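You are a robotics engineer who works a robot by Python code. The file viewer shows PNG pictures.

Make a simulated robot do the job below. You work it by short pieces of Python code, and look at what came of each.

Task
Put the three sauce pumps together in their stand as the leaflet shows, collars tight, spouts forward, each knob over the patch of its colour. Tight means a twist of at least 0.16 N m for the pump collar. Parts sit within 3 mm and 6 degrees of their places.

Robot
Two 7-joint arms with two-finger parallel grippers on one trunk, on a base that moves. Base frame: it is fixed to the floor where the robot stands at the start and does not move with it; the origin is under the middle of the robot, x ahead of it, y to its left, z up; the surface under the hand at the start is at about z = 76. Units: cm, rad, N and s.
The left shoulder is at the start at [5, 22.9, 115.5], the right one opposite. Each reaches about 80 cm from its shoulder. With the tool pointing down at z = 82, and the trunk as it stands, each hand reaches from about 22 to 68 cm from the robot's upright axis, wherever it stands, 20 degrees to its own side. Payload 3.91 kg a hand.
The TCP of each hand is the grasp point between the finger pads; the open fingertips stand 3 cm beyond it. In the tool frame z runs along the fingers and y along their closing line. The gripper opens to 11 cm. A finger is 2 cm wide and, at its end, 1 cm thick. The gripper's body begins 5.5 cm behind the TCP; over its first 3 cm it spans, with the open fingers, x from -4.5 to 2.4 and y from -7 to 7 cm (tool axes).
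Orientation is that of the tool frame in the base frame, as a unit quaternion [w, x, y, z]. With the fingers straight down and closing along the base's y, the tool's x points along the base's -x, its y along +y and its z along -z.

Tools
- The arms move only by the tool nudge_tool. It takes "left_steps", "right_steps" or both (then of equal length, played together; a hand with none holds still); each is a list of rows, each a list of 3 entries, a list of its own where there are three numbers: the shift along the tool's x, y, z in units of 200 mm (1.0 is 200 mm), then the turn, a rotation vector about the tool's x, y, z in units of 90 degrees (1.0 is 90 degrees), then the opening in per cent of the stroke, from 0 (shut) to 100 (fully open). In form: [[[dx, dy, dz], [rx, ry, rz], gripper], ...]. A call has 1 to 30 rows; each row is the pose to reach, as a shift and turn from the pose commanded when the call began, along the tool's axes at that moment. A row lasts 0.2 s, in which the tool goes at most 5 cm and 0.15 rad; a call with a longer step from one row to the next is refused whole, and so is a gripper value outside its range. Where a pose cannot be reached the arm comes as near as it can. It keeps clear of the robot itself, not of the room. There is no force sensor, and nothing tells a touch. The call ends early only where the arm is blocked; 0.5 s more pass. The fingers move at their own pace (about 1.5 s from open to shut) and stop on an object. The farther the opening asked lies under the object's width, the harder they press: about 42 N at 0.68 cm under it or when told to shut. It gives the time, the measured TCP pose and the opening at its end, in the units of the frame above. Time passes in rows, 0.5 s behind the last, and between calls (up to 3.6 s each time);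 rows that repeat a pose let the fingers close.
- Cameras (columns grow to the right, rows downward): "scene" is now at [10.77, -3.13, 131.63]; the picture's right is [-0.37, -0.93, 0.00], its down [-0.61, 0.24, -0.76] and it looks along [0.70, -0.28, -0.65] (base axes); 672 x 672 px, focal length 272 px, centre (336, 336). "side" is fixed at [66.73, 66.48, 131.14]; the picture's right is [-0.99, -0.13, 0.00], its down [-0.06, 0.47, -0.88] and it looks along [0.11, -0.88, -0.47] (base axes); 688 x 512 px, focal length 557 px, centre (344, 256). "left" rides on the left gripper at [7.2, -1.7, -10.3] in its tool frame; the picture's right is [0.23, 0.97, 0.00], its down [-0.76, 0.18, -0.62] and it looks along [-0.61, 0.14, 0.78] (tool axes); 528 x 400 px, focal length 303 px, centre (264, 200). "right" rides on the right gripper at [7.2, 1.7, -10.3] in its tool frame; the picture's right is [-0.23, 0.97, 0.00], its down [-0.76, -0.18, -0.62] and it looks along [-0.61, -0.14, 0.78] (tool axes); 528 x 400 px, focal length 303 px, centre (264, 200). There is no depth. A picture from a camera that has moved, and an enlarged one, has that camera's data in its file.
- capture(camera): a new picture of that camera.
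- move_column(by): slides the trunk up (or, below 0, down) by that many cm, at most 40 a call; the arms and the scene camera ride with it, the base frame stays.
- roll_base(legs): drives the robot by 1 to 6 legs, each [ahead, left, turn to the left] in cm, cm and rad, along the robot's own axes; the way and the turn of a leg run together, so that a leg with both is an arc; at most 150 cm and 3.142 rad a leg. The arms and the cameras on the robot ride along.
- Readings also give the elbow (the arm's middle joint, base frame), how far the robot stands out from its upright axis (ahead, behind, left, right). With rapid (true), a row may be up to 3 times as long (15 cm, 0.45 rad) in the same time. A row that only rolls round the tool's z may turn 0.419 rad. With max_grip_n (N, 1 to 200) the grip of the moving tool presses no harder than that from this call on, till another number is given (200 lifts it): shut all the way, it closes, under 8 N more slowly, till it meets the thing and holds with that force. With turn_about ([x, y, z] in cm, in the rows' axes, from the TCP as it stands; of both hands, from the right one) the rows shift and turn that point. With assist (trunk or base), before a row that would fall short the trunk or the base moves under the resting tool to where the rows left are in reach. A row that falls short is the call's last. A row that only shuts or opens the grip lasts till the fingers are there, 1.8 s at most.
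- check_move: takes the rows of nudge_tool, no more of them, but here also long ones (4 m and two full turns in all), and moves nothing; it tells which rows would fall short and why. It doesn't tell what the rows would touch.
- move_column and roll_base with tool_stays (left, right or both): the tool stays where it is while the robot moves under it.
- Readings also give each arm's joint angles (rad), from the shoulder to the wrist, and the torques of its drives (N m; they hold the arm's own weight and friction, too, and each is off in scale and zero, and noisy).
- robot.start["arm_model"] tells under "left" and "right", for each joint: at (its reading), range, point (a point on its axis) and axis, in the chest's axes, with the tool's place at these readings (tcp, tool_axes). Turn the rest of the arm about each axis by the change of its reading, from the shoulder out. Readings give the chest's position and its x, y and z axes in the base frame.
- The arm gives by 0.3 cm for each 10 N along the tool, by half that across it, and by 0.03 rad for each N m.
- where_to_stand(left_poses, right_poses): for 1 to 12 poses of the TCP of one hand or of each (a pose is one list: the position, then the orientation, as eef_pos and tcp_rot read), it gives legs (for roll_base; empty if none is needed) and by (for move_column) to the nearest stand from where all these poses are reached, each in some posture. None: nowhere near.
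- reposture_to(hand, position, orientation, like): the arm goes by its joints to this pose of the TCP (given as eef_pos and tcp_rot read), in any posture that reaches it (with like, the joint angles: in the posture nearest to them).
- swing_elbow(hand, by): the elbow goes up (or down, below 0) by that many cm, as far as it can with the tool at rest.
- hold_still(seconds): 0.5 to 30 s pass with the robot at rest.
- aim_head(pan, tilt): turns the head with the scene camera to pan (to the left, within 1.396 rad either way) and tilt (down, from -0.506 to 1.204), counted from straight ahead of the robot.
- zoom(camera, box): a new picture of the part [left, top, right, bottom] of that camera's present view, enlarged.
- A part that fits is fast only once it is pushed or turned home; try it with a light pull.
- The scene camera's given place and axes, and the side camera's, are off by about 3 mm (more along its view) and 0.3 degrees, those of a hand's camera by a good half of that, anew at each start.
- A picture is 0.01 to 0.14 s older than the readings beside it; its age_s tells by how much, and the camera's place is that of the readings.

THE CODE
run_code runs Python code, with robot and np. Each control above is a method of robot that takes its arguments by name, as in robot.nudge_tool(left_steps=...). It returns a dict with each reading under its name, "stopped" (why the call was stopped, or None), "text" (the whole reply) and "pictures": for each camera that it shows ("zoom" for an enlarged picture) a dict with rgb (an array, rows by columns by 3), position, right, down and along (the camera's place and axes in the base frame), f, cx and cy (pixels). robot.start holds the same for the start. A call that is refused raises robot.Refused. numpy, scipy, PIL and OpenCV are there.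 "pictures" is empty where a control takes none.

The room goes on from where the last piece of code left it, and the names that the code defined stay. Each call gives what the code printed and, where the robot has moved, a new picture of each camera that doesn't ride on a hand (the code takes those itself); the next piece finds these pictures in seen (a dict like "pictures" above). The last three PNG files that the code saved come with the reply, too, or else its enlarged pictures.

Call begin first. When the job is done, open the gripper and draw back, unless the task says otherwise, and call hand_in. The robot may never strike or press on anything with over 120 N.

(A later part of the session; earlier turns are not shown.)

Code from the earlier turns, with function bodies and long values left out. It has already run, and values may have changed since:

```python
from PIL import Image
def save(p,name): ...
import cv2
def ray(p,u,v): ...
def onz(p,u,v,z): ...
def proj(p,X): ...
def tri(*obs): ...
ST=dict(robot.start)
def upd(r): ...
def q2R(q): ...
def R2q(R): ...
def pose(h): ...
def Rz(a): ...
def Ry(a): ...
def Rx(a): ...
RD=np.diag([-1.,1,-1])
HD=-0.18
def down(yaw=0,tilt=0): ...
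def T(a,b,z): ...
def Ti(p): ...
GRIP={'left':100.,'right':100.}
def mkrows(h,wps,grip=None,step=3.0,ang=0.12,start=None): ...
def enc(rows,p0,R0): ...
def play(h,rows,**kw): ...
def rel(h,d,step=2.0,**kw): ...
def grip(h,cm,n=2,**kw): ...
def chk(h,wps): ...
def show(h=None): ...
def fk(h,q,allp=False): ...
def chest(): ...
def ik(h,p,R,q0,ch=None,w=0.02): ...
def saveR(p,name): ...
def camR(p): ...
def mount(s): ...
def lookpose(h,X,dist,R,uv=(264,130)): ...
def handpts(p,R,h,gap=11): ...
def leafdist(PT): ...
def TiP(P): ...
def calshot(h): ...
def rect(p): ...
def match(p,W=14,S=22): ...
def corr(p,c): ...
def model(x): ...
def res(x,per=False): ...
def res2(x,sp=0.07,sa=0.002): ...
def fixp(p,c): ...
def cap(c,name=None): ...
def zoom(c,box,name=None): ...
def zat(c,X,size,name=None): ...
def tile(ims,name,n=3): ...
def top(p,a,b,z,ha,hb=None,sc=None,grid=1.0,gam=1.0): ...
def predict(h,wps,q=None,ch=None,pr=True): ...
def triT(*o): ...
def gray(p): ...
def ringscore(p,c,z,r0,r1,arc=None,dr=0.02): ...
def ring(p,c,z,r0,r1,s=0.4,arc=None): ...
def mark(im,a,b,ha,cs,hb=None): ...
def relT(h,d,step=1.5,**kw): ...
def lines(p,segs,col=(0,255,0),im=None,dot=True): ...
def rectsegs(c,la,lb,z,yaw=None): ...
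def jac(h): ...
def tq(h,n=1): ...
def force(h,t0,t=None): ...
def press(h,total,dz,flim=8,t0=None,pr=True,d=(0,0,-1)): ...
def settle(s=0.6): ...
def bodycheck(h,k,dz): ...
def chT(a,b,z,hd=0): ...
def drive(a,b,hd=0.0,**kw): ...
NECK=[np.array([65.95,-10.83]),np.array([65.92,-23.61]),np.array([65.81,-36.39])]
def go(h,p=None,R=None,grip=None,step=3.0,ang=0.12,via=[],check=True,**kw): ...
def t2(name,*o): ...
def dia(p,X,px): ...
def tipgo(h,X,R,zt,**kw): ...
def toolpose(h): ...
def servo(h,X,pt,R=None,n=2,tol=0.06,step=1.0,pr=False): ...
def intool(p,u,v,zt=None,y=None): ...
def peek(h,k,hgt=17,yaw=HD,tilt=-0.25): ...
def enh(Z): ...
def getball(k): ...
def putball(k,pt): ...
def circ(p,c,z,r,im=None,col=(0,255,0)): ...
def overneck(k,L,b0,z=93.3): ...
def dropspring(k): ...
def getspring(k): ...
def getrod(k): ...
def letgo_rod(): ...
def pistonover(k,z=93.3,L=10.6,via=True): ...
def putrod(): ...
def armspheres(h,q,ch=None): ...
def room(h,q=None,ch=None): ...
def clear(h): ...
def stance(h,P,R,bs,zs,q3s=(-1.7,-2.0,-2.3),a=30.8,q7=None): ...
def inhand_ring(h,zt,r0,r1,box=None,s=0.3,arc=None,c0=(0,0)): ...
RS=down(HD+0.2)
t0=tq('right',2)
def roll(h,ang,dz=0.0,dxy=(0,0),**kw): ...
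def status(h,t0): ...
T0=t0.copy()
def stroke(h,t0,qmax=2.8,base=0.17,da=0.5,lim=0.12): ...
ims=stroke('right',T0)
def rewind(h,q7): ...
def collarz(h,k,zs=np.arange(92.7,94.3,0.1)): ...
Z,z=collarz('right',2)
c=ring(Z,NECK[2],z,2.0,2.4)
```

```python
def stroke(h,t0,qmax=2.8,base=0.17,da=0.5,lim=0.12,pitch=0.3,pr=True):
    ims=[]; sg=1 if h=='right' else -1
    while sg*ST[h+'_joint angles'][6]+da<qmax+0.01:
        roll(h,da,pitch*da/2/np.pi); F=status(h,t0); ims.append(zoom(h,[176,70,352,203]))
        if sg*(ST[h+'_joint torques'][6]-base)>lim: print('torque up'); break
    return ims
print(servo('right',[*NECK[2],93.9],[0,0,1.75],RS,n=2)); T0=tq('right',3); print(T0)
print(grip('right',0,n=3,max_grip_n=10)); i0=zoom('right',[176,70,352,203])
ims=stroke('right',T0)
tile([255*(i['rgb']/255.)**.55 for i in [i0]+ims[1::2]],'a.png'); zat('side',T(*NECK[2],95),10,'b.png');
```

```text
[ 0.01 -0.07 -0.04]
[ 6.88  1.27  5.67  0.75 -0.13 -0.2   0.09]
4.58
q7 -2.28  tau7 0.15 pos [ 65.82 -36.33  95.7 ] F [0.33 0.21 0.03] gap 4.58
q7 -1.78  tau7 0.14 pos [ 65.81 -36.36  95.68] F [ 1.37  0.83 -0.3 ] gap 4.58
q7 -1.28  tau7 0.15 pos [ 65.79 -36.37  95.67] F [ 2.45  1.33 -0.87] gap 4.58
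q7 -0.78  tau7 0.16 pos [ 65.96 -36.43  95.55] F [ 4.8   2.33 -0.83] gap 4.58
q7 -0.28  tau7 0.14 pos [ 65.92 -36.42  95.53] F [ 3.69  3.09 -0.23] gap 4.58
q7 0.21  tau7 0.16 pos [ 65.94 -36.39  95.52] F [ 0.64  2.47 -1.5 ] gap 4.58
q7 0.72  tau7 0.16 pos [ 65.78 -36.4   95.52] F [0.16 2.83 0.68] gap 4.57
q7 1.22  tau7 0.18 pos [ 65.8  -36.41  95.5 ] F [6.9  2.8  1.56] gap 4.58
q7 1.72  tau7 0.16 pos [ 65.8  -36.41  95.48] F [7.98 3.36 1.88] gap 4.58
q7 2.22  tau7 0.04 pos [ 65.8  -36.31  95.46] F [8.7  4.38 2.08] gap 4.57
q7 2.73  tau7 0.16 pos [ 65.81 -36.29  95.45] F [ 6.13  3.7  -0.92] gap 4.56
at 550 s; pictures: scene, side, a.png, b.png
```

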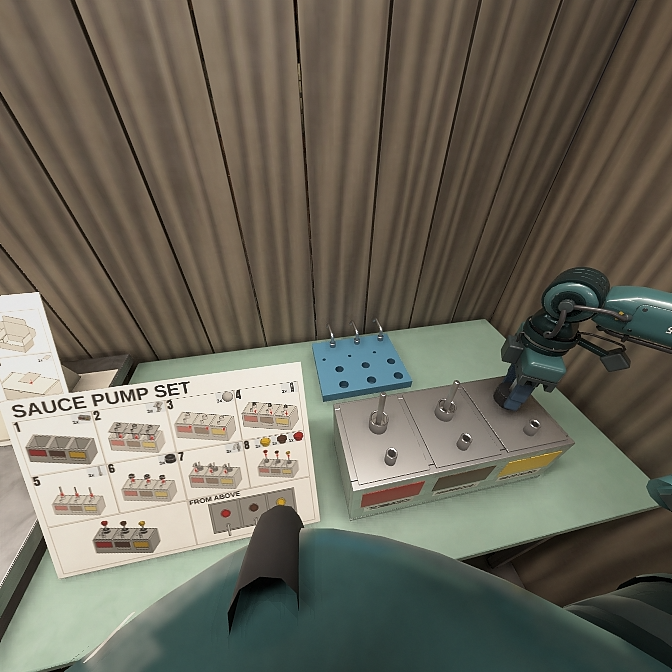

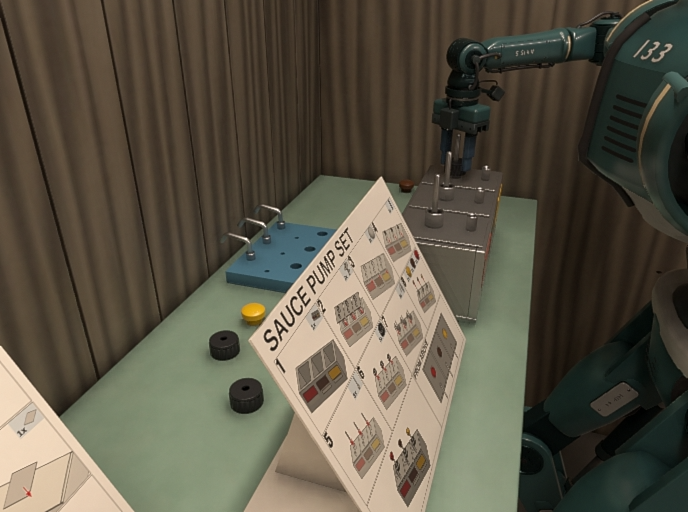

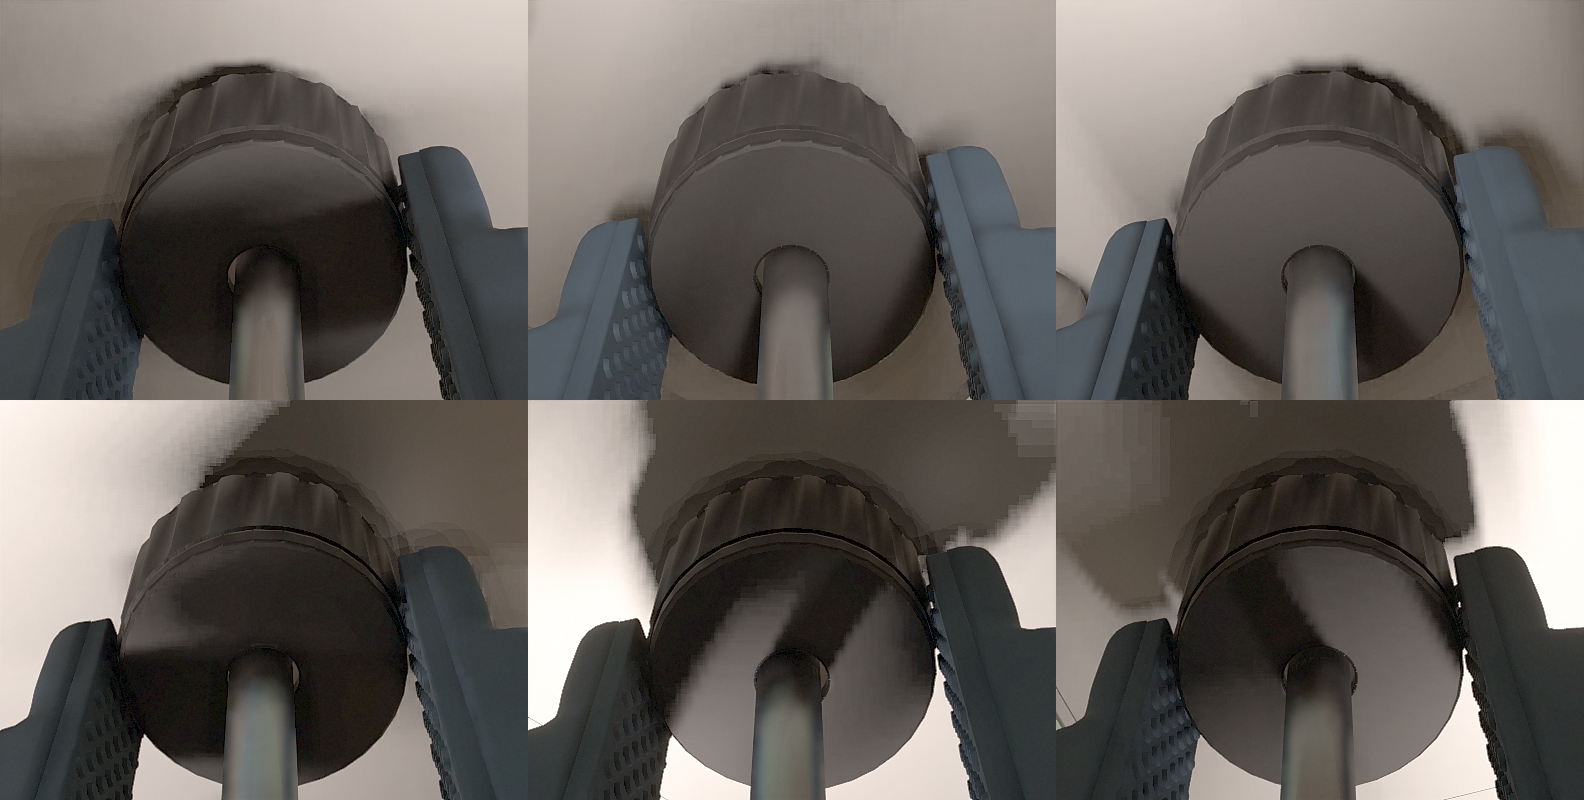

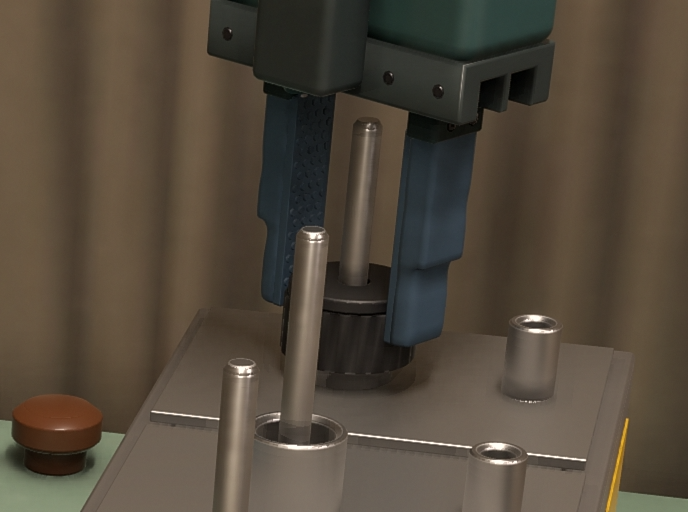

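```python
def restroke(h,k,ztop,q7,base,pitch=0.25,gn=10,lim=0.12):
    rewind(h,q7); tp,tR=toolpose(h); yaw=np.arctan2(-tR[0,1],tR[1,1])
    print(servo(h,[*NECK[k],ztop],[0,0,1.75],down(yaw),n=2)); t0=tq(h,2)
    print(grip(h,0,n=3,max_grip_n=gn)); i0=zoom(h,[176,70,352,203])
    ims=stroke(h,t0,base=base,pitch=pitch,lim=lim); return [i0]+ims,t0
ims,T0=restroke('right',2,93.65,-2.78,0.16)
if ST['right_joint torques'][6]<0.28:
    Sa=zat('side',T(*NECK[2],95),10); ims,T0=restroke('right',2,93.43,-2.78,0.16)
tile([255*(i['rgb']/255.)**.55 for i in ims[-6:]],'a.png'); zat('side',T(*NECK[2],95),10,'b.png');
```

```text
[-0.02 -0.1   0.05]
4.65
q7 -2.29  tau7 0.16 pos [ 65.95 -36.35  95.45] F [-1.48 -1.11  0.2 ] gap 4.65
q7 -1.79  tau7 0.17 pos [ 65.95 -36.37  95.43] F [-0.01 -0.48 -0.04] gap 4.65
q7 -1.29  tau7 0.15 pos [ 65.93 -36.37  95.42] F [ 0.76 -0.12 -0.09] gap 4.65
q7 -0.79  tau7 0.15 pos [ 65.88 -36.41  95.38] F [-1.44 -0.15 -0.38] gap 4.65
q7 -0.29  tau7 0.16 pos [ 65.88 -36.41  95.37] F [-3.57  0.63 -0.81] gap 4.65
q7 0.20  tau7 0.17 pos [ 65.88 -36.41  95.35] F [ 1.16  0.96 -0.  ] gap 4.65
q7 0.71  tau7 0.17 pos [ 65.88 -36.37  95.34] F [-1.44  0.38 -0.53] gap 4.65
q7 1.21  tau7 0.15 pos [ 65.87 -36.36  95.2 ] F [0.48 1.97 0.05] gap 4.65
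q7 1.71  tau7 0.17 pos [ 65.9  -36.36  95.19] F [ 2.03  2.42 -0.7 ] gap 4.65
q7 2.21  tau7 0.16 pos [ 65.92 -36.38  95.18] F [-1.65  1.69 -1.37] gap 4.65
q7 2.71  tau7 0.18 pos [ 65.92 -36.41  95.17] F [ 0.13  2.16 -2.25] gap 4.65
[-0.09  0.1   0.  ]
4.6
q7 -2.29  tau7 0.15 pos [ 65.78 -36.36  95.25] F [-0.56 -2.94  1.78] gap 4.6
q7 -1.78  tau7 0.15 pos [ 65.79 -36.36  95.24] F [ 2.06 -1.8  -0.27] gap 4.57
q7 -1.29  tau7 0.15 pos [ 65.77 -36.36  95.23] F [ 1.88 -1.69  2.06] gap 4.56
q7 -0.79  tau7 0.16 pos [ 65.81 -36.33  95.14] F [ 2.54 -0.49  1.67] gap 4.57
q7 -0.29  tau7 0.30 pos [ 65.84 -36.24  95.07] F [5.48 1.73 0.15] gap 4.48
torque up
at 586 s; pictures: scene, side, a.png, b.png
```

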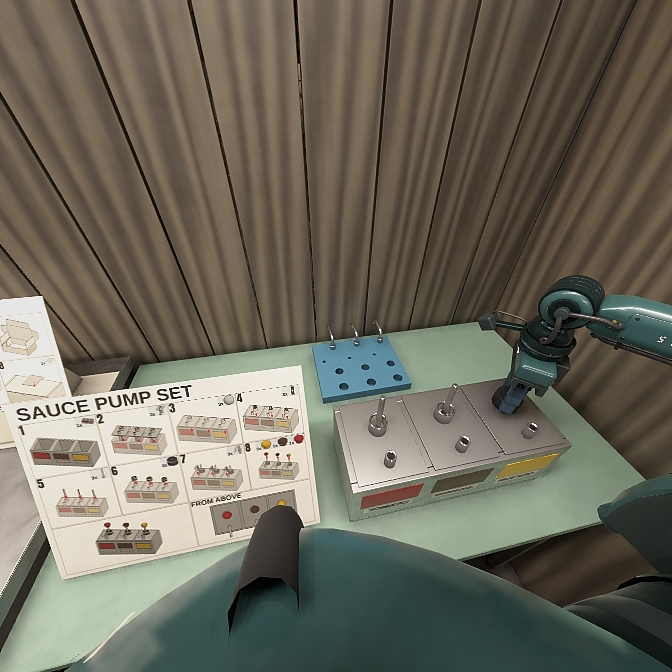

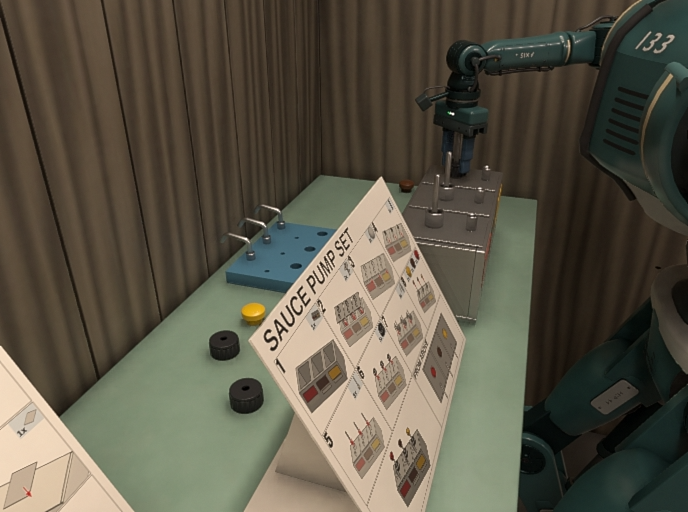

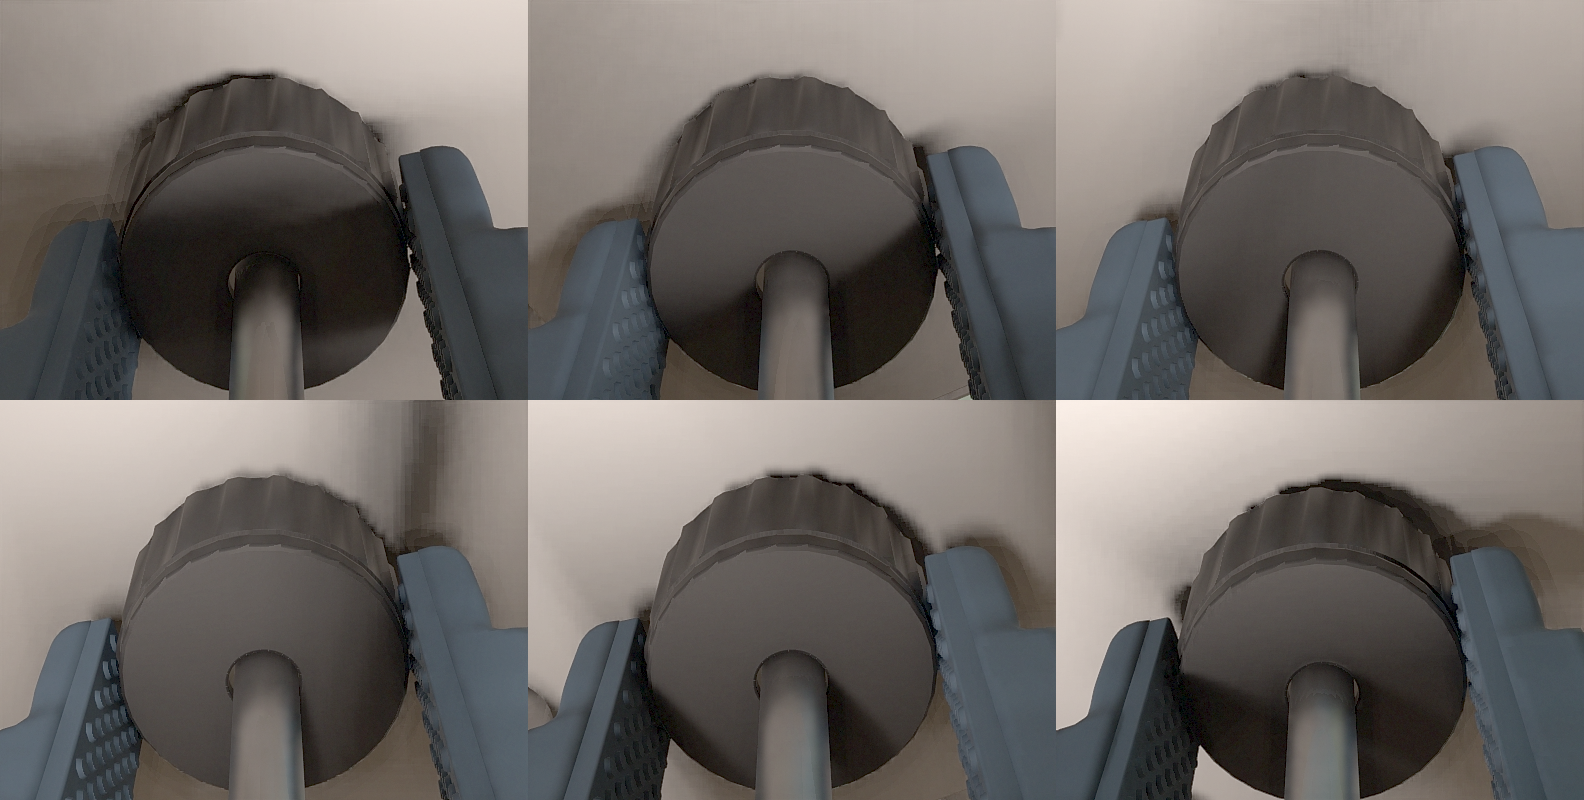

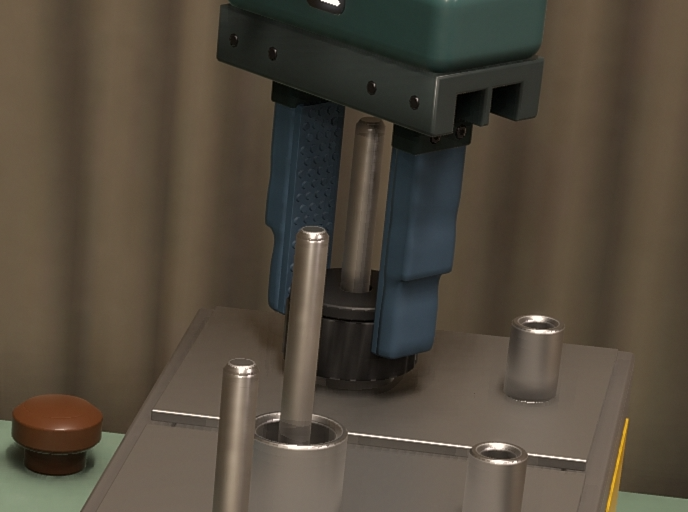

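```python
def tighten(h,k,base,target=0.3,gn=22,ztop=93.3,da=0.02,nmax=25):
    sg=1 if h=='right' else -1
    grip(h,5.9,n=2); tp,tR=toolpose(h); yaw=np.arctan2(-tR[0,1],tR[1,1])
    print(servo(h,[*NECK[k],ztop],[0,0,1.65],down(yaw),n=2)); t0=tq(h,2); print('free',t0[6])
    print(grip(h,0,n=3,max_grip_n=gn)); ims=[zoom(h,[176,70,352,203])]
    for i in range(nmax):
        roll(h,da); t=tq(h,2); net=sg*(t[6]-base); print(i,'q7 %.3f net %.2f gap %.2f'%(ST[h+'_joint angles'][6],net,ST[h+'_finger_gap']))
        if net>=target: break
    ims.append(zoom(h,[176,70,352,203])); return ims,net
ims,net=tighten('right',2,0.16)
tile([255*(i['rgb']/255.)**.55 for i in ims],'a.png'); zat('side',T(*NECK[2],95),10,'b.png');
```

```text
[-0.11  0.05 -0.06]
free 0.10500000000000001
4.42
0 q7 -0.272 net 0.14 gap 4.42
1 q7 -0.253 net 0.14 gap 4.42
2 q7 -0.234 net 0.17 gap 4.42
3 q7 -0.215 net 0.19 gap 4.42
4 q7 -0.195 net 0.20 gap 4.42
5 q7 -0.176 net 0.21 gap 4.42
6 q7 -0.157 net 0.23 gap 4.42
7 q7 -0.140 net 0.24 gap 4.42
8 q7 -0.122 net 0.24 gap 4.42
9 q7 -0.099 net 0.26 gap 4.42
10 q7 -0.082 net 0.26 gap 4.42
11 q7 -0.065 net 0.25 gap 4.42
12 q7 -0.040 net 0.25 gap 4.42
13 q7 -0.023 net 0.26 gap 4.42
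14 q7 -0.003 net 0.29 gap 4.42
15 q7 0.010 net 0.47 gap 4.42
at 605 s; pictures: scene, side, a.png, b.png
```

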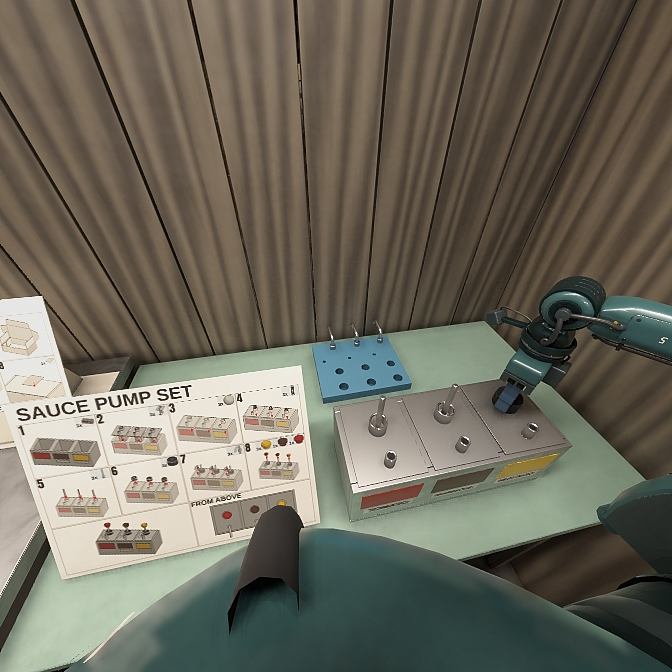

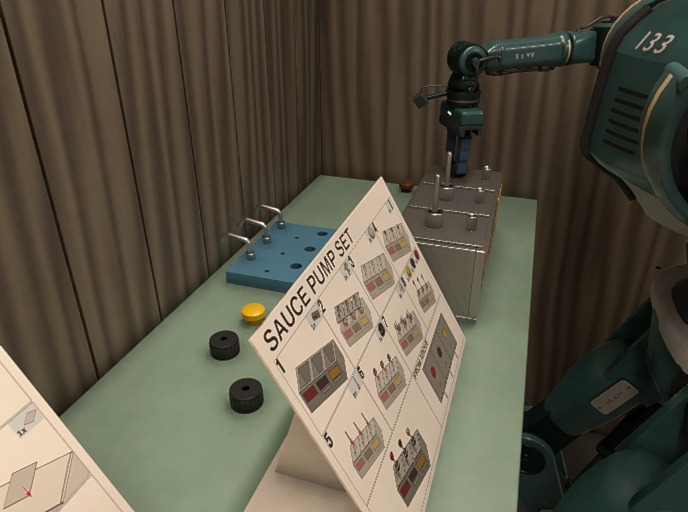

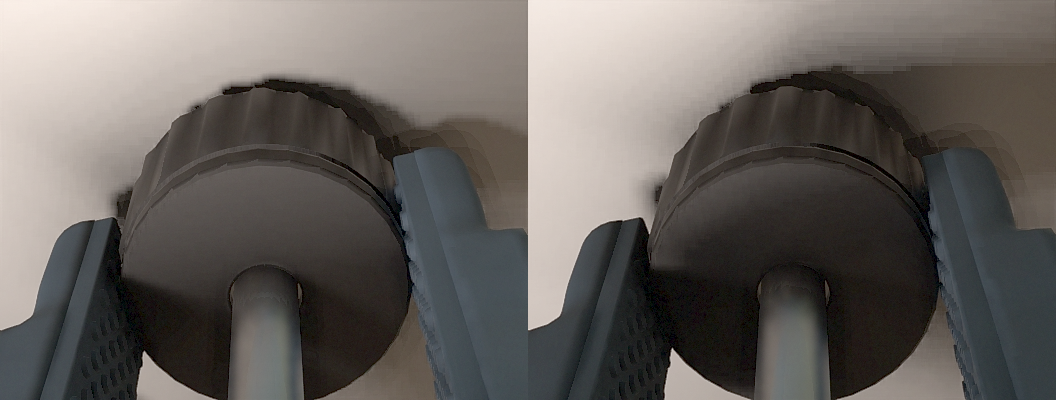

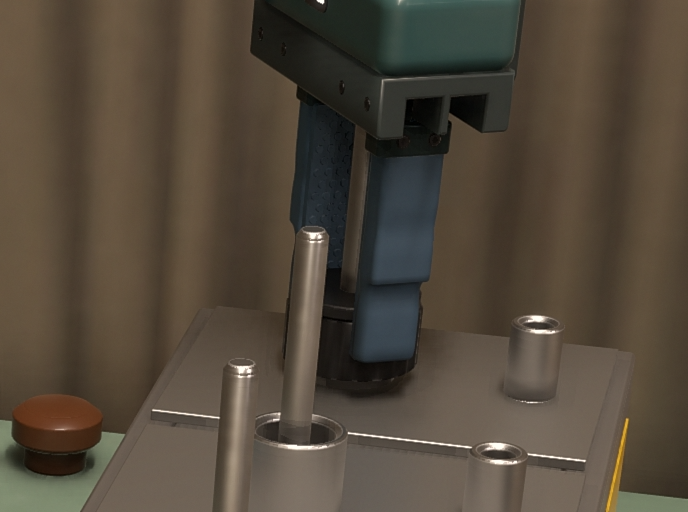

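```python
roll('right',-0.01); grip('right',6.5,n=2); relT('right',[0,0,11],step=2)
go('right',T(80,-36,116),down(HD-1.3),grip=100); show()
for nm,P in [('colA',(93.5,15,80.25)),('colB',(85,24,80.25)),('red',(84.3,11.7,80.3)),('yel',(92.8,6,80.3))]:
    print(nm); stance('left',T(*P),down(HD+0.5),[-12,-6,0,6,12],[114,117,120,124,128],q3s=(-1.8,-2.2,-2.5),q7=-1.5)
```

```text
left p [ 76.18  18.44 144.37] T [ 71.65  31.78 144.37] yaw 0.418 z-axis [ 0.88  0.39 -0.27] gap 10.97 q [2.69, 0.805, -1.758, 1.916, -1.991, 1.864, -1.829] elbow T [ 45.09  47.25 138.64]
right p [ 72.44 -49.78 115.99] T [ 80.18 -36.01 115.99] yaw -1.482 z-axis [-0.  0. -1.] gap 10.97 q [1.744, 0.955, -1.278, 1.306, -1.583, 2.018, -1.477] elbow T [ 54.07 -43.78 122.11]
base [29.69, -2.11, -0.179] chest [30.07, -2.22, 118.25] out [57.1, 29.5, 50.3, 53.5] t 610.4
colA
b -6 z 114 q [ 1.52  0.14 -2.44  0.54 -0.79  1.12 -2.41] room [23.91 -0.68 76.5 ] elbow [ 66.27  19.97 110.98]
b -12 z 114 q [ 1.52  0.24 -2.44  0.52 -0.78  1.13 -2.52] room [21.01 -0.86 71.9 ] elbow [ 65.81  16.93 110.8 ]
b -6 z 117 q [ 1.42  0.08 -2.46  0.37 -0.74  1.13 -2.48] room [22.22 -0.94 76.5 ] elbow [ 65.89  18.28 110.69]
b 0 z 114 q [ 1.49  0.01 -2.45  0.45 -0.77  1.15 -2.34] room [25.41 -1.37 76.5 ] elbow [ 66.3   21.9  110.04]
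b -6 z 117 q [ 1.38  0.12 -2.2   0.37 -1.02  1.17 -2.44] room [22.6  -1.46 76.5 ] elbow [ 65.7   18.94 110.  ]
b -6 z 114 q [ 1.47  0.19 -2.19  0.54 -1.05  1.18 -2.37] room [24.5  -1.54 76.5 ] elbow [ 66.02  21.   109.86]
colB
b 6 z 124 q [ 1.49  0.21 -2.5   0.99 -1.    0.77 -2.07] room [32.7   2.03 85.51] elbow [ 65.84  34.29 120.01]
b 12 z 124 q [ 1.47  0.08 -2.49  0.92 -0.97  0.8  -2.  ] room [32.7   1.99 85.51] elbow [ 66.19  36.12 119.33]
b 12 z 120 q [ 1.58  0.12 -2.48  1.05 -1.    0.83 -1.94] room [32.7   1.95 85.51] elbow [ 66.45  37.38 118.76]
b 6 z 128 q [ 1.37  0.16 -2.5   0.83 -0.96  0.76 -2.15] room [32.7   1.94 85.51] elbow [ 65.34  32.76 120.24]
b 6 z 120 q [ 1.6   0.26 -2.49  1.11 -1.02  0.8  -2.02] room [32.7   1.89 85.51] elbow [ 65.84  35.55 119.34]
b 0 z 124 q [ 1.5   0.34 -2.49  1.01 -1.    0.76 -2.18] room [32.7   1.81 83.9 ] elbow [ 64.96  32.01 120.18]
red
b -6 z 124 q [ 1.51  0.22 -2.51  1.04 -1.02  0.75 -2.03] room [22.06  1.83 73.21] elbow [ 65.87  22.46 120.48]
b -6 z 128 q [ 1.39  0.17 -2.51  0.88 -0.98  0.74 -2.1 ] room [22.06  1.78 73.21] elbow [ 65.44  21.01 120.78]
b 0 z 124 q [ 1.49  0.08 -2.5   0.97 -0.99  0.78 -1.96] room [22.06  1.78 73.21] elbow [ 66.26  24.26 119.81]
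b 0 z 120 q [ 1.6   0.12 -2.48  1.09 -1.01  0.81 -1.91] room [22.06  1.7  73.21] elbow [ 66.45  25.48 119.19]
b -12 z 128 q [ 1.39  0.29 -2.5   0.9  -0.98  0.72 -2.22] room [22.06  1.65 71.9 ] elbow [ 64.74  18.75 121.02]
b -6 z 120 q [ 1.62  0.26 -2.49  1.16 -1.04  0.79 -1.99] room [22.06  1.65 73.21] elbow [ 65.82  23.68 119.77]
yel
b -12 z 117 q [ 1.46  0.07 -2.45  0.49 -0.78  1.09 -2.37] room [16.9  -0.02 67.5 ] elbow [ 66.13  11.83 111.9 ]
b -12 z 114 q [ 1.55  0.11 -2.43  0.61 -0.82  1.1  -2.32] room [18.02 -0.08 67.5 ] elbow [ 66.41  13.16 111.79]
b -12 z 117 q [ 1.41  0.11 -2.2   0.49 -1.05  1.14 -2.33] room [17.27 -0.77 67.5 ] elbow [ 65.91  12.77 110.92]
b -6 z 114 q [ 1.51 -0.03 -2.45  0.49 -0.78  1.14 -2.27] room [18.85 -1.04 67.51] elbow [ 66.3   14.71 110.51]
b -12 z 114 q [ 1.49  0.16 -2.19  0.61 -1.07  1.16 -2.27] room [18.53 -1.08 67.5 ] elbow [ 66.17  14.37 110.47]
b -6 z 114 q [ 1.46  0.01 -2.2   0.49 -1.05  1.19 -2.23] room [19.35 -1.81 67.51] elbow [ 66.21  15.67 109.48]
at 610 s; pictures: scene, side
```

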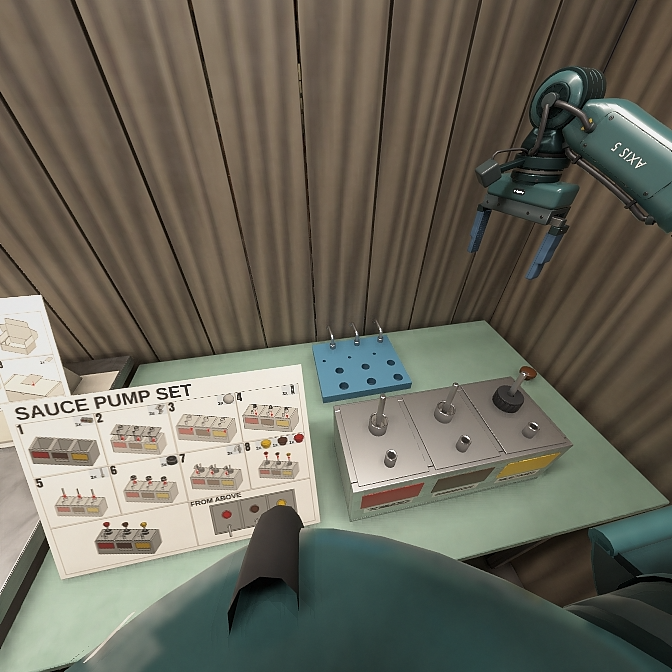

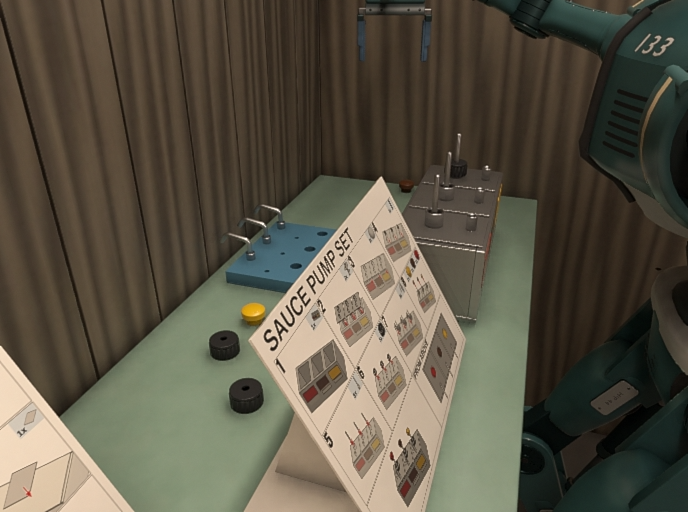

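```python
def armspheres(h,q,ch=None):
    c,Rc=ch or chest(); pts=c+fk(h,q,True)[2]@Rc.T
    A=np.vstack([np.linspace(pts[1],pts[3],7)[:-1],pts[3:4],np.linspace(pts[3],pts[5],17)[1:-1],pts[5:6],pts[6:7]])
    r=np.r_[[6,5,4.5,4.5,4.5,5],6.7,[6,5.5,5]+[4.7]*12,5,4.7]
    return TiP(A),r
for nm,P,tl in [('colA',(93.5,15,77.3),(0,.2,.35)),('colB',(85,24,77.3),(-.15,0,.15)),('yel',(92.8,6,77.3),(0,.2,.35))]:
  for t in tl:
    R=down(HD,t); print(nm,t); out=[]
    import io,contextlib
    with contextlib.redirect_stdout(io.StringIO()): out=stance('left',T(*P)-3*R[:,2],R,[-10,-4,2,8],[116,120,124,128],q3s=(-2.2,-2.5),q7=-2.3)
    for o in out[:2]: print('  b',o[1],'z',o[2],'q',o[3],'room',o[4],'elbow',o[5])
```

```text
colA 0
  b -4 z 116 q [ 1.45  0.06 -2.48  0.42 -0.74  1.13 -2.93] room [25.34  0.37 78.  ] elbow [ 66.13  19.65 110.82]
  b -4 z 116 q [ 1.41  0.1  -2.21  0.42 -1.01  1.17 -2.89] room [25.84 -0.19 78.  ] elbow [ 65.94  20.47 109.99]
colA 0.2
  b -4 z 120 q [ 1.51  0.16 -2.53  0.8  -0.93  0.71 -2.68] room [27.59  2.54 78.  ] elbow [ 66.14  22.78 116.6 ]
  b -10 z 120 q [ 1.51  0.28 -2.51  0.81 -0.92  0.7  -2.8 ] room [26.59  2.34 74.9 ] elbow [ 65.46  20.38 116.6 ]
colA 0.35
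  b -4 z 124 q [ 1.45  0.18 -2.54  0.88 -1.24  0.48 -2.4 ] room [26.7   1.75 78.  ] elbow [ 65.75  23.45 118.56]
  b -4 z 120 q [ 1.57  0.23 -2.54  1.02 -1.29  0.51 -2.33] room [26.96  1.73 78.  ] elbow [ 65.97  24.72 118.21]
colB -0.15
  b 8 z 120 q [ 1.52  0.14 -2.47  0.85 -0.83  1.03 -2.7 ] room [35.75  2.53 87.  ] elbow [ 66.25  34.06 116.85]
  b 2 z 124 q [ 1.41  0.21 -2.48  0.73 -0.81  1.01 -2.85] room [34.94  2.53 86.9 ] elbow [ 65.44  30.18 117.58]
colB 0
  b 8 z 124 q [ 1.5   0.15 -2.54  0.98 -0.94  0.76 -2.56] room [34.2   2.48 87.  ] elbow [ 66.12  34.53 120.19]
  b 8 z 120 q [ 1.61  0.19 -2.53  1.1  -0.96  0.79 -2.51] room [34.2   2.38 87.  ] elbow [ 66.2   35.68 119.64]
colB 0.15
  b 8 z 124 q [ 1.55  0.21 -2.54  1.18 -1.28  0.59 -2.24] room [32.74  0.97 87.  ] elbow [ 66.01  36.23 121.59]
  b 8 z 128 q [ 1.43  0.17 -2.54  1.04 -1.25  0.56 -2.3 ] room [32.74  0.96 87.  ] elbow [ 65.7   35.05 121.97]
yel 0
  b -10 z 116 q [ 1.48  0.04 -2.48  0.5  -0.76  1.1  -2.84] room [19.45  0.84 69.  ] elbow [ 66.27  12.82 111.68]
  b -10 z 116 q [ 1.44  0.08 -2.22  0.5  -1.03  1.15 -2.79] room [19.78  0.14 69.  ] elbow [ 66.09  13.86 110.63]
yel 0.2
  b -10 z 120 q [ 1.53  0.11 -2.54  0.83 -0.96  0.7  -2.58] room [20.36  2.59 69.  ] elbow [ 66.33  15.32 116.99]
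  b -10 z 116 q [ 1.64  0.15 -2.53  0.95 -0.97  0.73 -2.54] room [20.63  2.4  69.  ] elbow [ 66.38  16.33 116.49]
yel 0.35
  b -10 z 124 q [ 1.45  0.14 -2.54  0.91 -1.31  0.49 -2.27] room [19.23  1.59 69.  ] elbow [ 65.97  15.95 118.77]
  b -10 z 120 q [ 1.57  0.17 -2.54  1.05 -1.34  0.52 -2.22] room [19.49  1.58 69.  ] elbow [ 66.24  17.12 118.43]
at 610 s; pictures: none, as the robot has not moved
```

```python
def search(h,P,bs,zs,tilts,q3s=(-1.8,-2.2,-2.5),n=3,yaw=None):
    out=[]
    for (t,az) in tilts:
        R=Rz(HD+az)@Ry(-t)@Rz((0 if yaw is None else yaw-az))@RD
        with contextlib.redirect_stdout(io.StringIO()): o=stance(h,T(*P)-3*R[:,2],R,bs,zs,q3s=q3s,q7=-2.0,a=31)
        out+=[x+((t,az),) for x in o]
    out.sort(key=lambda o:-o[0]); seen_=set()
    for o in out:
        if o[6] in seen_: continue
        seen_.add(o[6]); print('  tilt,az',o[6],'b',o[1],'z',o[2],'q',o[3],'room',o[4],'elbow',o[5])
for nm,P in [('colA',(93.5,15,77.3)),('colB',(85,24,77.3)),('red',(84.3,11.7,77.5)),('yel',(92.8,6,77.5))]:
    print(nm); search('right',P,[4,10,16,22,30],[116,121,126],[(0,0),(.25,.3),(.25,1.0),(.45,1.2)])
```

```text
colA
  tilt,az (0.25, 0.3) b 30 z 121 q [ 1.47  0.16 -2.43  0.82 -1.03  0.65 -2.9 ] room [15.26  2.24 64.86] elbow [ 66.23   3.56 116.5 ]
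  tilt,az (0, 0) b 30 z 116 q [ 1.43 -0.02 -2.47  0.37 -0.75  1.15 -2.87] room [15.29  0.02 69.1 ] elbow [ 66.17   8.87 110.2 ]
colB
  tilt,az (0, 0) b 30 z 121 q [ 1.52 -0.03 -2.47  0.92 -0.95  0.86 -2.4 ] room [20.3   1.94 69.1 ] elbow [ 66.53   9.36 117.96]
  tilt,az (0.25, 0.3) b 30 z 121 q [ 1.62  0.04 -2.54  1.25 -1.39  0.52 -2.23] room [20.85 -0.21 68.3 ] elbow [ 66.76   7.   120.9 ]
red
  tilt,az (0, 0) b 30 z 126 q [ 1.46  0.21 -2.51  0.99 -1.01  0.74 -2.56] room [17.1   2.36 62.97] elbow [ 65.88   1.67 121.03]
  tilt,az (0.25, 0.3) b 22 z 126 q [ 1.5   0.13 -2.54  1.21 -1.52  0.47 -2.23] room [13.97 -0.52 57.52] elbow [ 66.4   -3.78 122.26]
yel
  tilt,az (0.25, 0.3) b 10 z 116 q [ 1.51  0.02 -2.23  0.84 -1.28  0.83 -2.63] room [ 6.51  2.89 49.1 ] elbow [ 66.59 -11.84 112.91]
  tilt,az (0, 0) b 30 z 116 q [ 1.51  0.21 -2.44  0.6  -0.81  1.07 -2.93] room [11.24  1.51 63.1 ] elbow [ 66.13   1.8  112.72]
at 610 s; pictures: none, as the robot has not moved
```

```python
upd(robot.move_column(by=2.5))
go('left',T(76,26,125),down(HD+0.6,0.5)); go('left',T(84,20,112),down(HD+0.6,0.1))
drive(30.6,0); show()
go('left',T(84,16,106),down(HD+0.2,0.0)); settle(); clear('left'); K1=zoom('left',[84,0,444,273])
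go('left',T(88,12,104),down(HD+1.5,0.0)); settle(); clear('left'); K2=zoom('left',[84,0,444,273])
go('left',T(88,22,104),down(HD-0.7,0.0)); settle(); clear('left'); K3=zoom('left',[84,0,444,273]); show('left')
tile([K1,K2,K3],'a.png')
```

```text
at [31.14  0.25  0.  ] 0.0020000000000000018
left p [ 86.65   1.22 112.02] T [ 85.03  16.71 112.02] yaw 0.419 z-axis [ 0.09  0.04 -0.99] gap 10.97 q [1.944, 0.525, -1.833, 1.408, -1.339, 1.541, -1.703] elbow T [ 61.84  36.67 130.83]
right p [ 72.71 -53.1  118.5 ] T [ 81.04 -39.22 118.5 ] yaw -1.482 z-axis [ 0.  0. -1.] gap 10.97 q [1.74, 0.96, -1.279, 1.312, -1.583, 2.011, -1.471] elbow T [ 55.07 -46.9  124.75]
base [30.68, -5.33, -0.178] chest [30.38, -5.56, 120.96] out [58.9, 29.5, 43.7, 53.7] t 616.6
left room rods/leaflet/wall [32.88 15.72 79.  ] hand-leaflet 10.4
left room rods/leaflet/wall [31.35 16.76 75.15] hand-leaflet 9.6
Traceback (most recent call last):
  File "code84", line 7, in <module>
    go('left',T(88,22,104),down(HD-0.7,0.0)); settle(); clear('left'); K3=zoom('left',[84,0,444,273]); show('left')
    ~~^^^^^^^^^^^^^^^^^^^^^^^^^^^^^^^^^^^^^^
  File "code49", line 8, in go
    if 'every row is in reach' not in t: raise RuntimeError('not moved: '+t)
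                                         ^^^^^^^^^^^^^^^^^^^^^^^^^^^^^^^^^^^
RuntimeError: not moved: left hand would fall short: row 1 (row 1: joint 7 at its end (1 is at the shoulder); short by 0.8 cm and 0.175 rad; another posture of the arm reaches the last pose; with assist the robot looks for a place from which the rows are in reach)
at 622 s; pictures: scene, side, 1234_zoom.png, 1238_zoom.png
```

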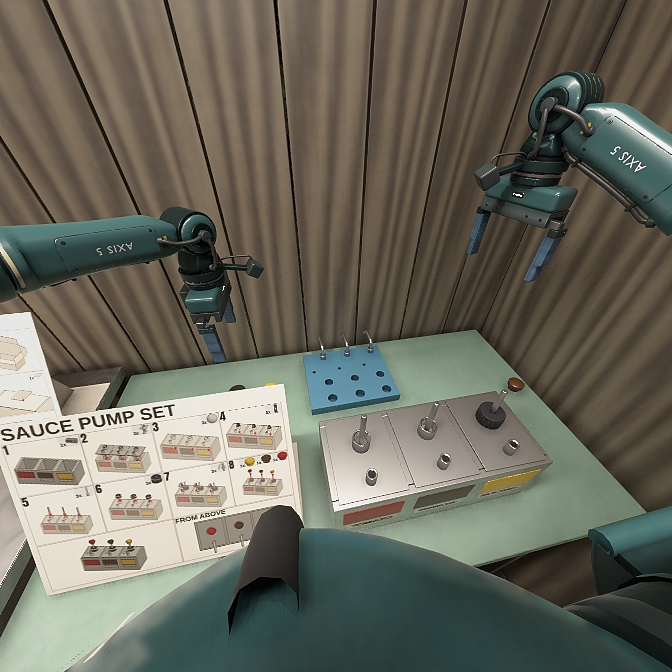

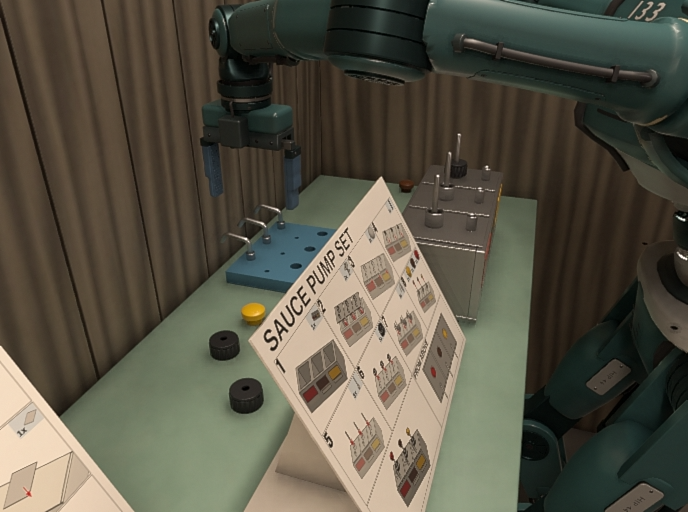

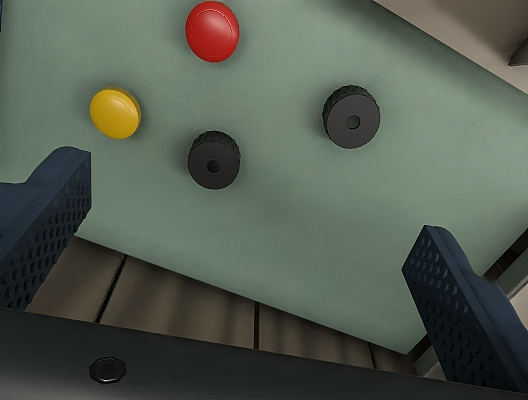

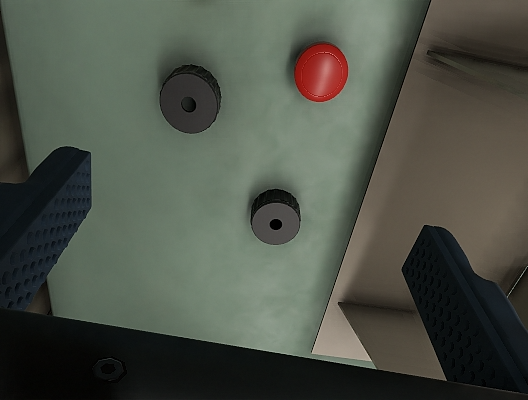

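```python
CA=triT((K1,213,166),(K2,188,104)); CB=triT((K1,353,122),(K2,275,224)); KR=triT((K1,212,32),(K2,321,72))
print('yellow',Ti(onz(K1,115,113,78.2)),'leaflet base',Ti(onz(K2,430,0,76.3)),Ti(onz(K2,311,353,76.3)),'strut',Ti(onz(K2,428,52,76.3)),Ti(onz(K2,338,302,76.3)))
CA=np.mean([ring(k,CA,78.46,2.0,2.4) for k in(K1,K2)],0); CB=np.mean([ring(k,CB,78.46,2.0,2.4) for k in(K1,K2)],0); print(CA,CB)
RA=down(HD+0.1,0.2)
tipgo('left',[*CA,92],RA,3,grip=55)
upd(robot.swing_elbow(hand='left',by=8)); show('left'); clear('left')
tipgo('left',[*CA,85],RA,3,step=1.5); show('left'); clear('left')
upd(robot.swing_elbow(hand='left',by=3)); show('left'); clear('left')
def overlay_arm(h,name='b.png',box=[100,20,500,318]):
    S=zoom('side',box); A,r=armspheres(h,ST[h+'_joint angles']); im=S['rgb'].astype(np.uint8).copy()
    for a,rr in list(zip(A,r))[::2]:
        X=T(*a); u,v=proj(S,X); cv2.circle(im,(int(u),int(v)),int(rr*S['f']/((X-S['position'])@S['along'])),(0,255,0),1)
    im=lines(S,[(T(72.2,1.2,102.8),T(72.2,44,102.8))],(255,0,255),im); Image.fromarray(im).save(name)
overlay_arm('left')
```

```text
[93.53 15.48 78.45] [0.08 0.08]
[85.11 24.79 78.35] [0.09 0.09]
[83.9  11.75 78.06] [0.07 0.07]
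yellow [92.68  6.45 78.2 ] leaflet base [77.12  6.33 76.3 ] [77.55 42.92 76.3 ] strut [76.    9.51 76.3 ] [76.38 34.56 76.3 ]
[93.51 15.54] [85.08 24.82]
left p [94.14 -1.57 94.86] T [92.9  15.31 94.86] yaw -0.078 z-axis [ 0.2  -0.02 -0.98] gap 6.07 q [1.864, 0.157, -2.539, 1.077, -0.908, 0.848, -2.433] elbow T [ 65.78  26.8  128.57]
base [30.68, -5.35, -0.178] chest [30.49, -5.62, 121.08] out [65.4, 29.5, 33.6, 53.7] t 625.6
left room rods/leaflet/wall [31.39 13.53 77.91] hand-leaflet 8.7
left p [94.13 -1.5  88.08] T [92.88 15.38 88.08] yaw -0.078 z-axis [ 0.2  -0.01 -0.98] gap 6.07 q [1.625, 0.229, -2.283, 0.983, -1.248, 0.897, -2.349] elbow T [ 66.43  28.22 121.16]
base [30.68, -5.35, -0.178] chest [30.49, -5.47, 120.66] out [65.4, 29.5, 35.9, 53.6] t 627.1
left room rods/leaflet/wall [30.18  7.66 78.22] hand-leaflet 8.9
left p [94.1  -1.54 88.11] T [92.86 15.33 88.11] yaw -0.079 z-axis [ 0.2  -0.02 -0.98] gap 6.07 q [1.672, 0.173, -2.44, 0.979, -1.08, 0.819, -2.389] elbow T [ 66.57  26.93 122.72]
base [30.67, -5.35, -0.178] chest [30.35, -5.48, 121.18] out [65.3, 29.5, 34.2, 53.7] t 628.0
left room rods/leaflet/wall [30.06  8.34 78.16] hand-leaflet 8.8
at 628 s; pictures: scene, side, b.png
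```

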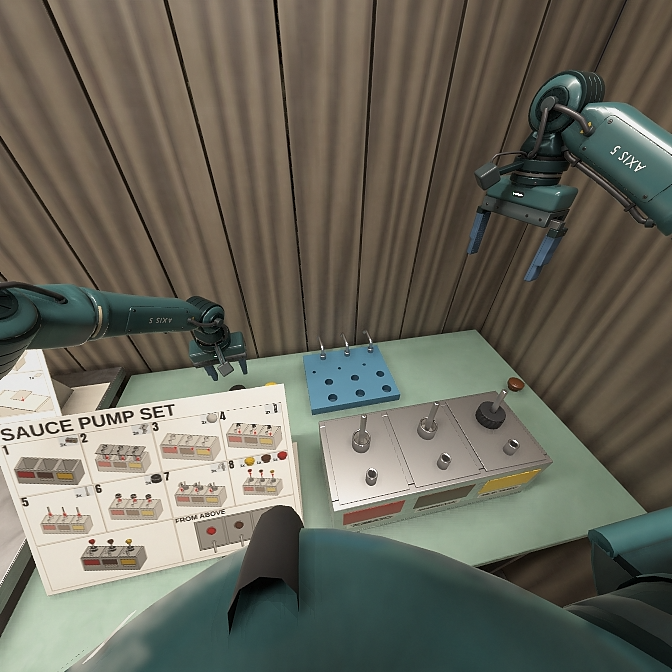

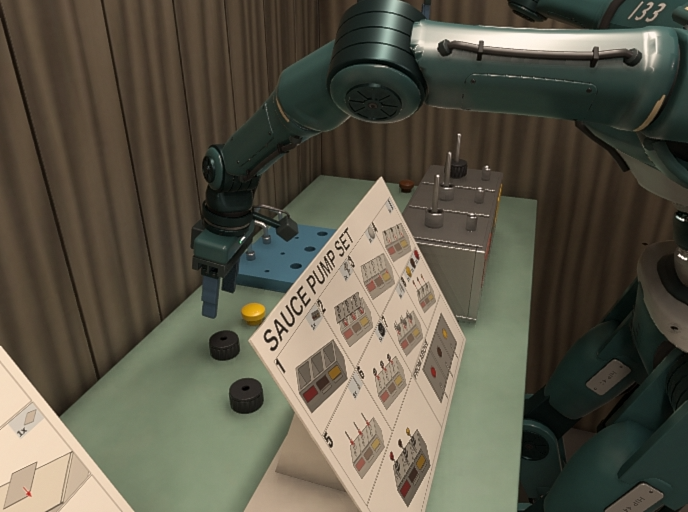

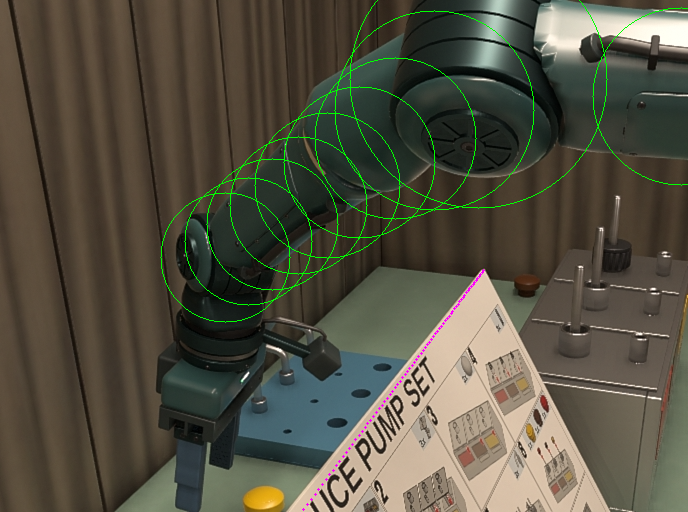

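```python
def lowdown(h,XY,zs,R,pt=(0,0,3),minroom=1.2):
    for z in zs:
        P=T(XY[0],XY[1],z)-R@np.array(pt)
        q,e,el=ik(h,P,R,ST[h+'_joint angles']); pr=room(h,q)[:2].min()
        if pr<4 and ST[h+'_joint angles'][2]>-2.4:
            try: upd(robot.swing_elbow(hand=h,by=2))
            except robot.Refused as ex: print('swing refused',str(ex)[:80])
            q,e,el=ik(h,P,R,ST[h+'_joint angles']); pr=room(h,q)[:2].min()
        if pr<minroom: raise RuntimeError('too little room %.1f'%pr)
        servo(h,[XY[0],XY[1],z],pt,R,n=1); print('z',z,'room',room(h)[:2],'q3',ST[h+'_joint angles'][2],'chest',ST['chest position'][2])
lowdown('left',CA,[82.5,80.5,79.3],RA); settle()
Z=zat('left',T(*CA,78.46),9); c=ring(Z,CA,78.46,2.0,2.4); print(c,CA)
lowdown('left',(c+CA)/2,[78.2,77.25],RA,pt=(0,0,2.95))
Za=zoom('left',[176,70,352,203]); overlay_arm('left',box=[100,80,500,378]); save(Za,'a.png')
```

```text
z 82.5 room [29.69  6.28] q3 -2.389 chest 120.87
z 80.5 room [29.23  4.14] q3 -2.264 chest 120.84
z 79.3 room [28.91  3.9 ] q3 -2.4 chest 121.48
[93.28 15.41] [93.51 15.54]
z 78.2 room [28.53  2.71] q3 -2.353 chest 121.67
z 77.25 room [28.03  2.54] q3 -2.534 chest 121.41
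at 635 s; pictures: scene, side, b.png, a.png
```

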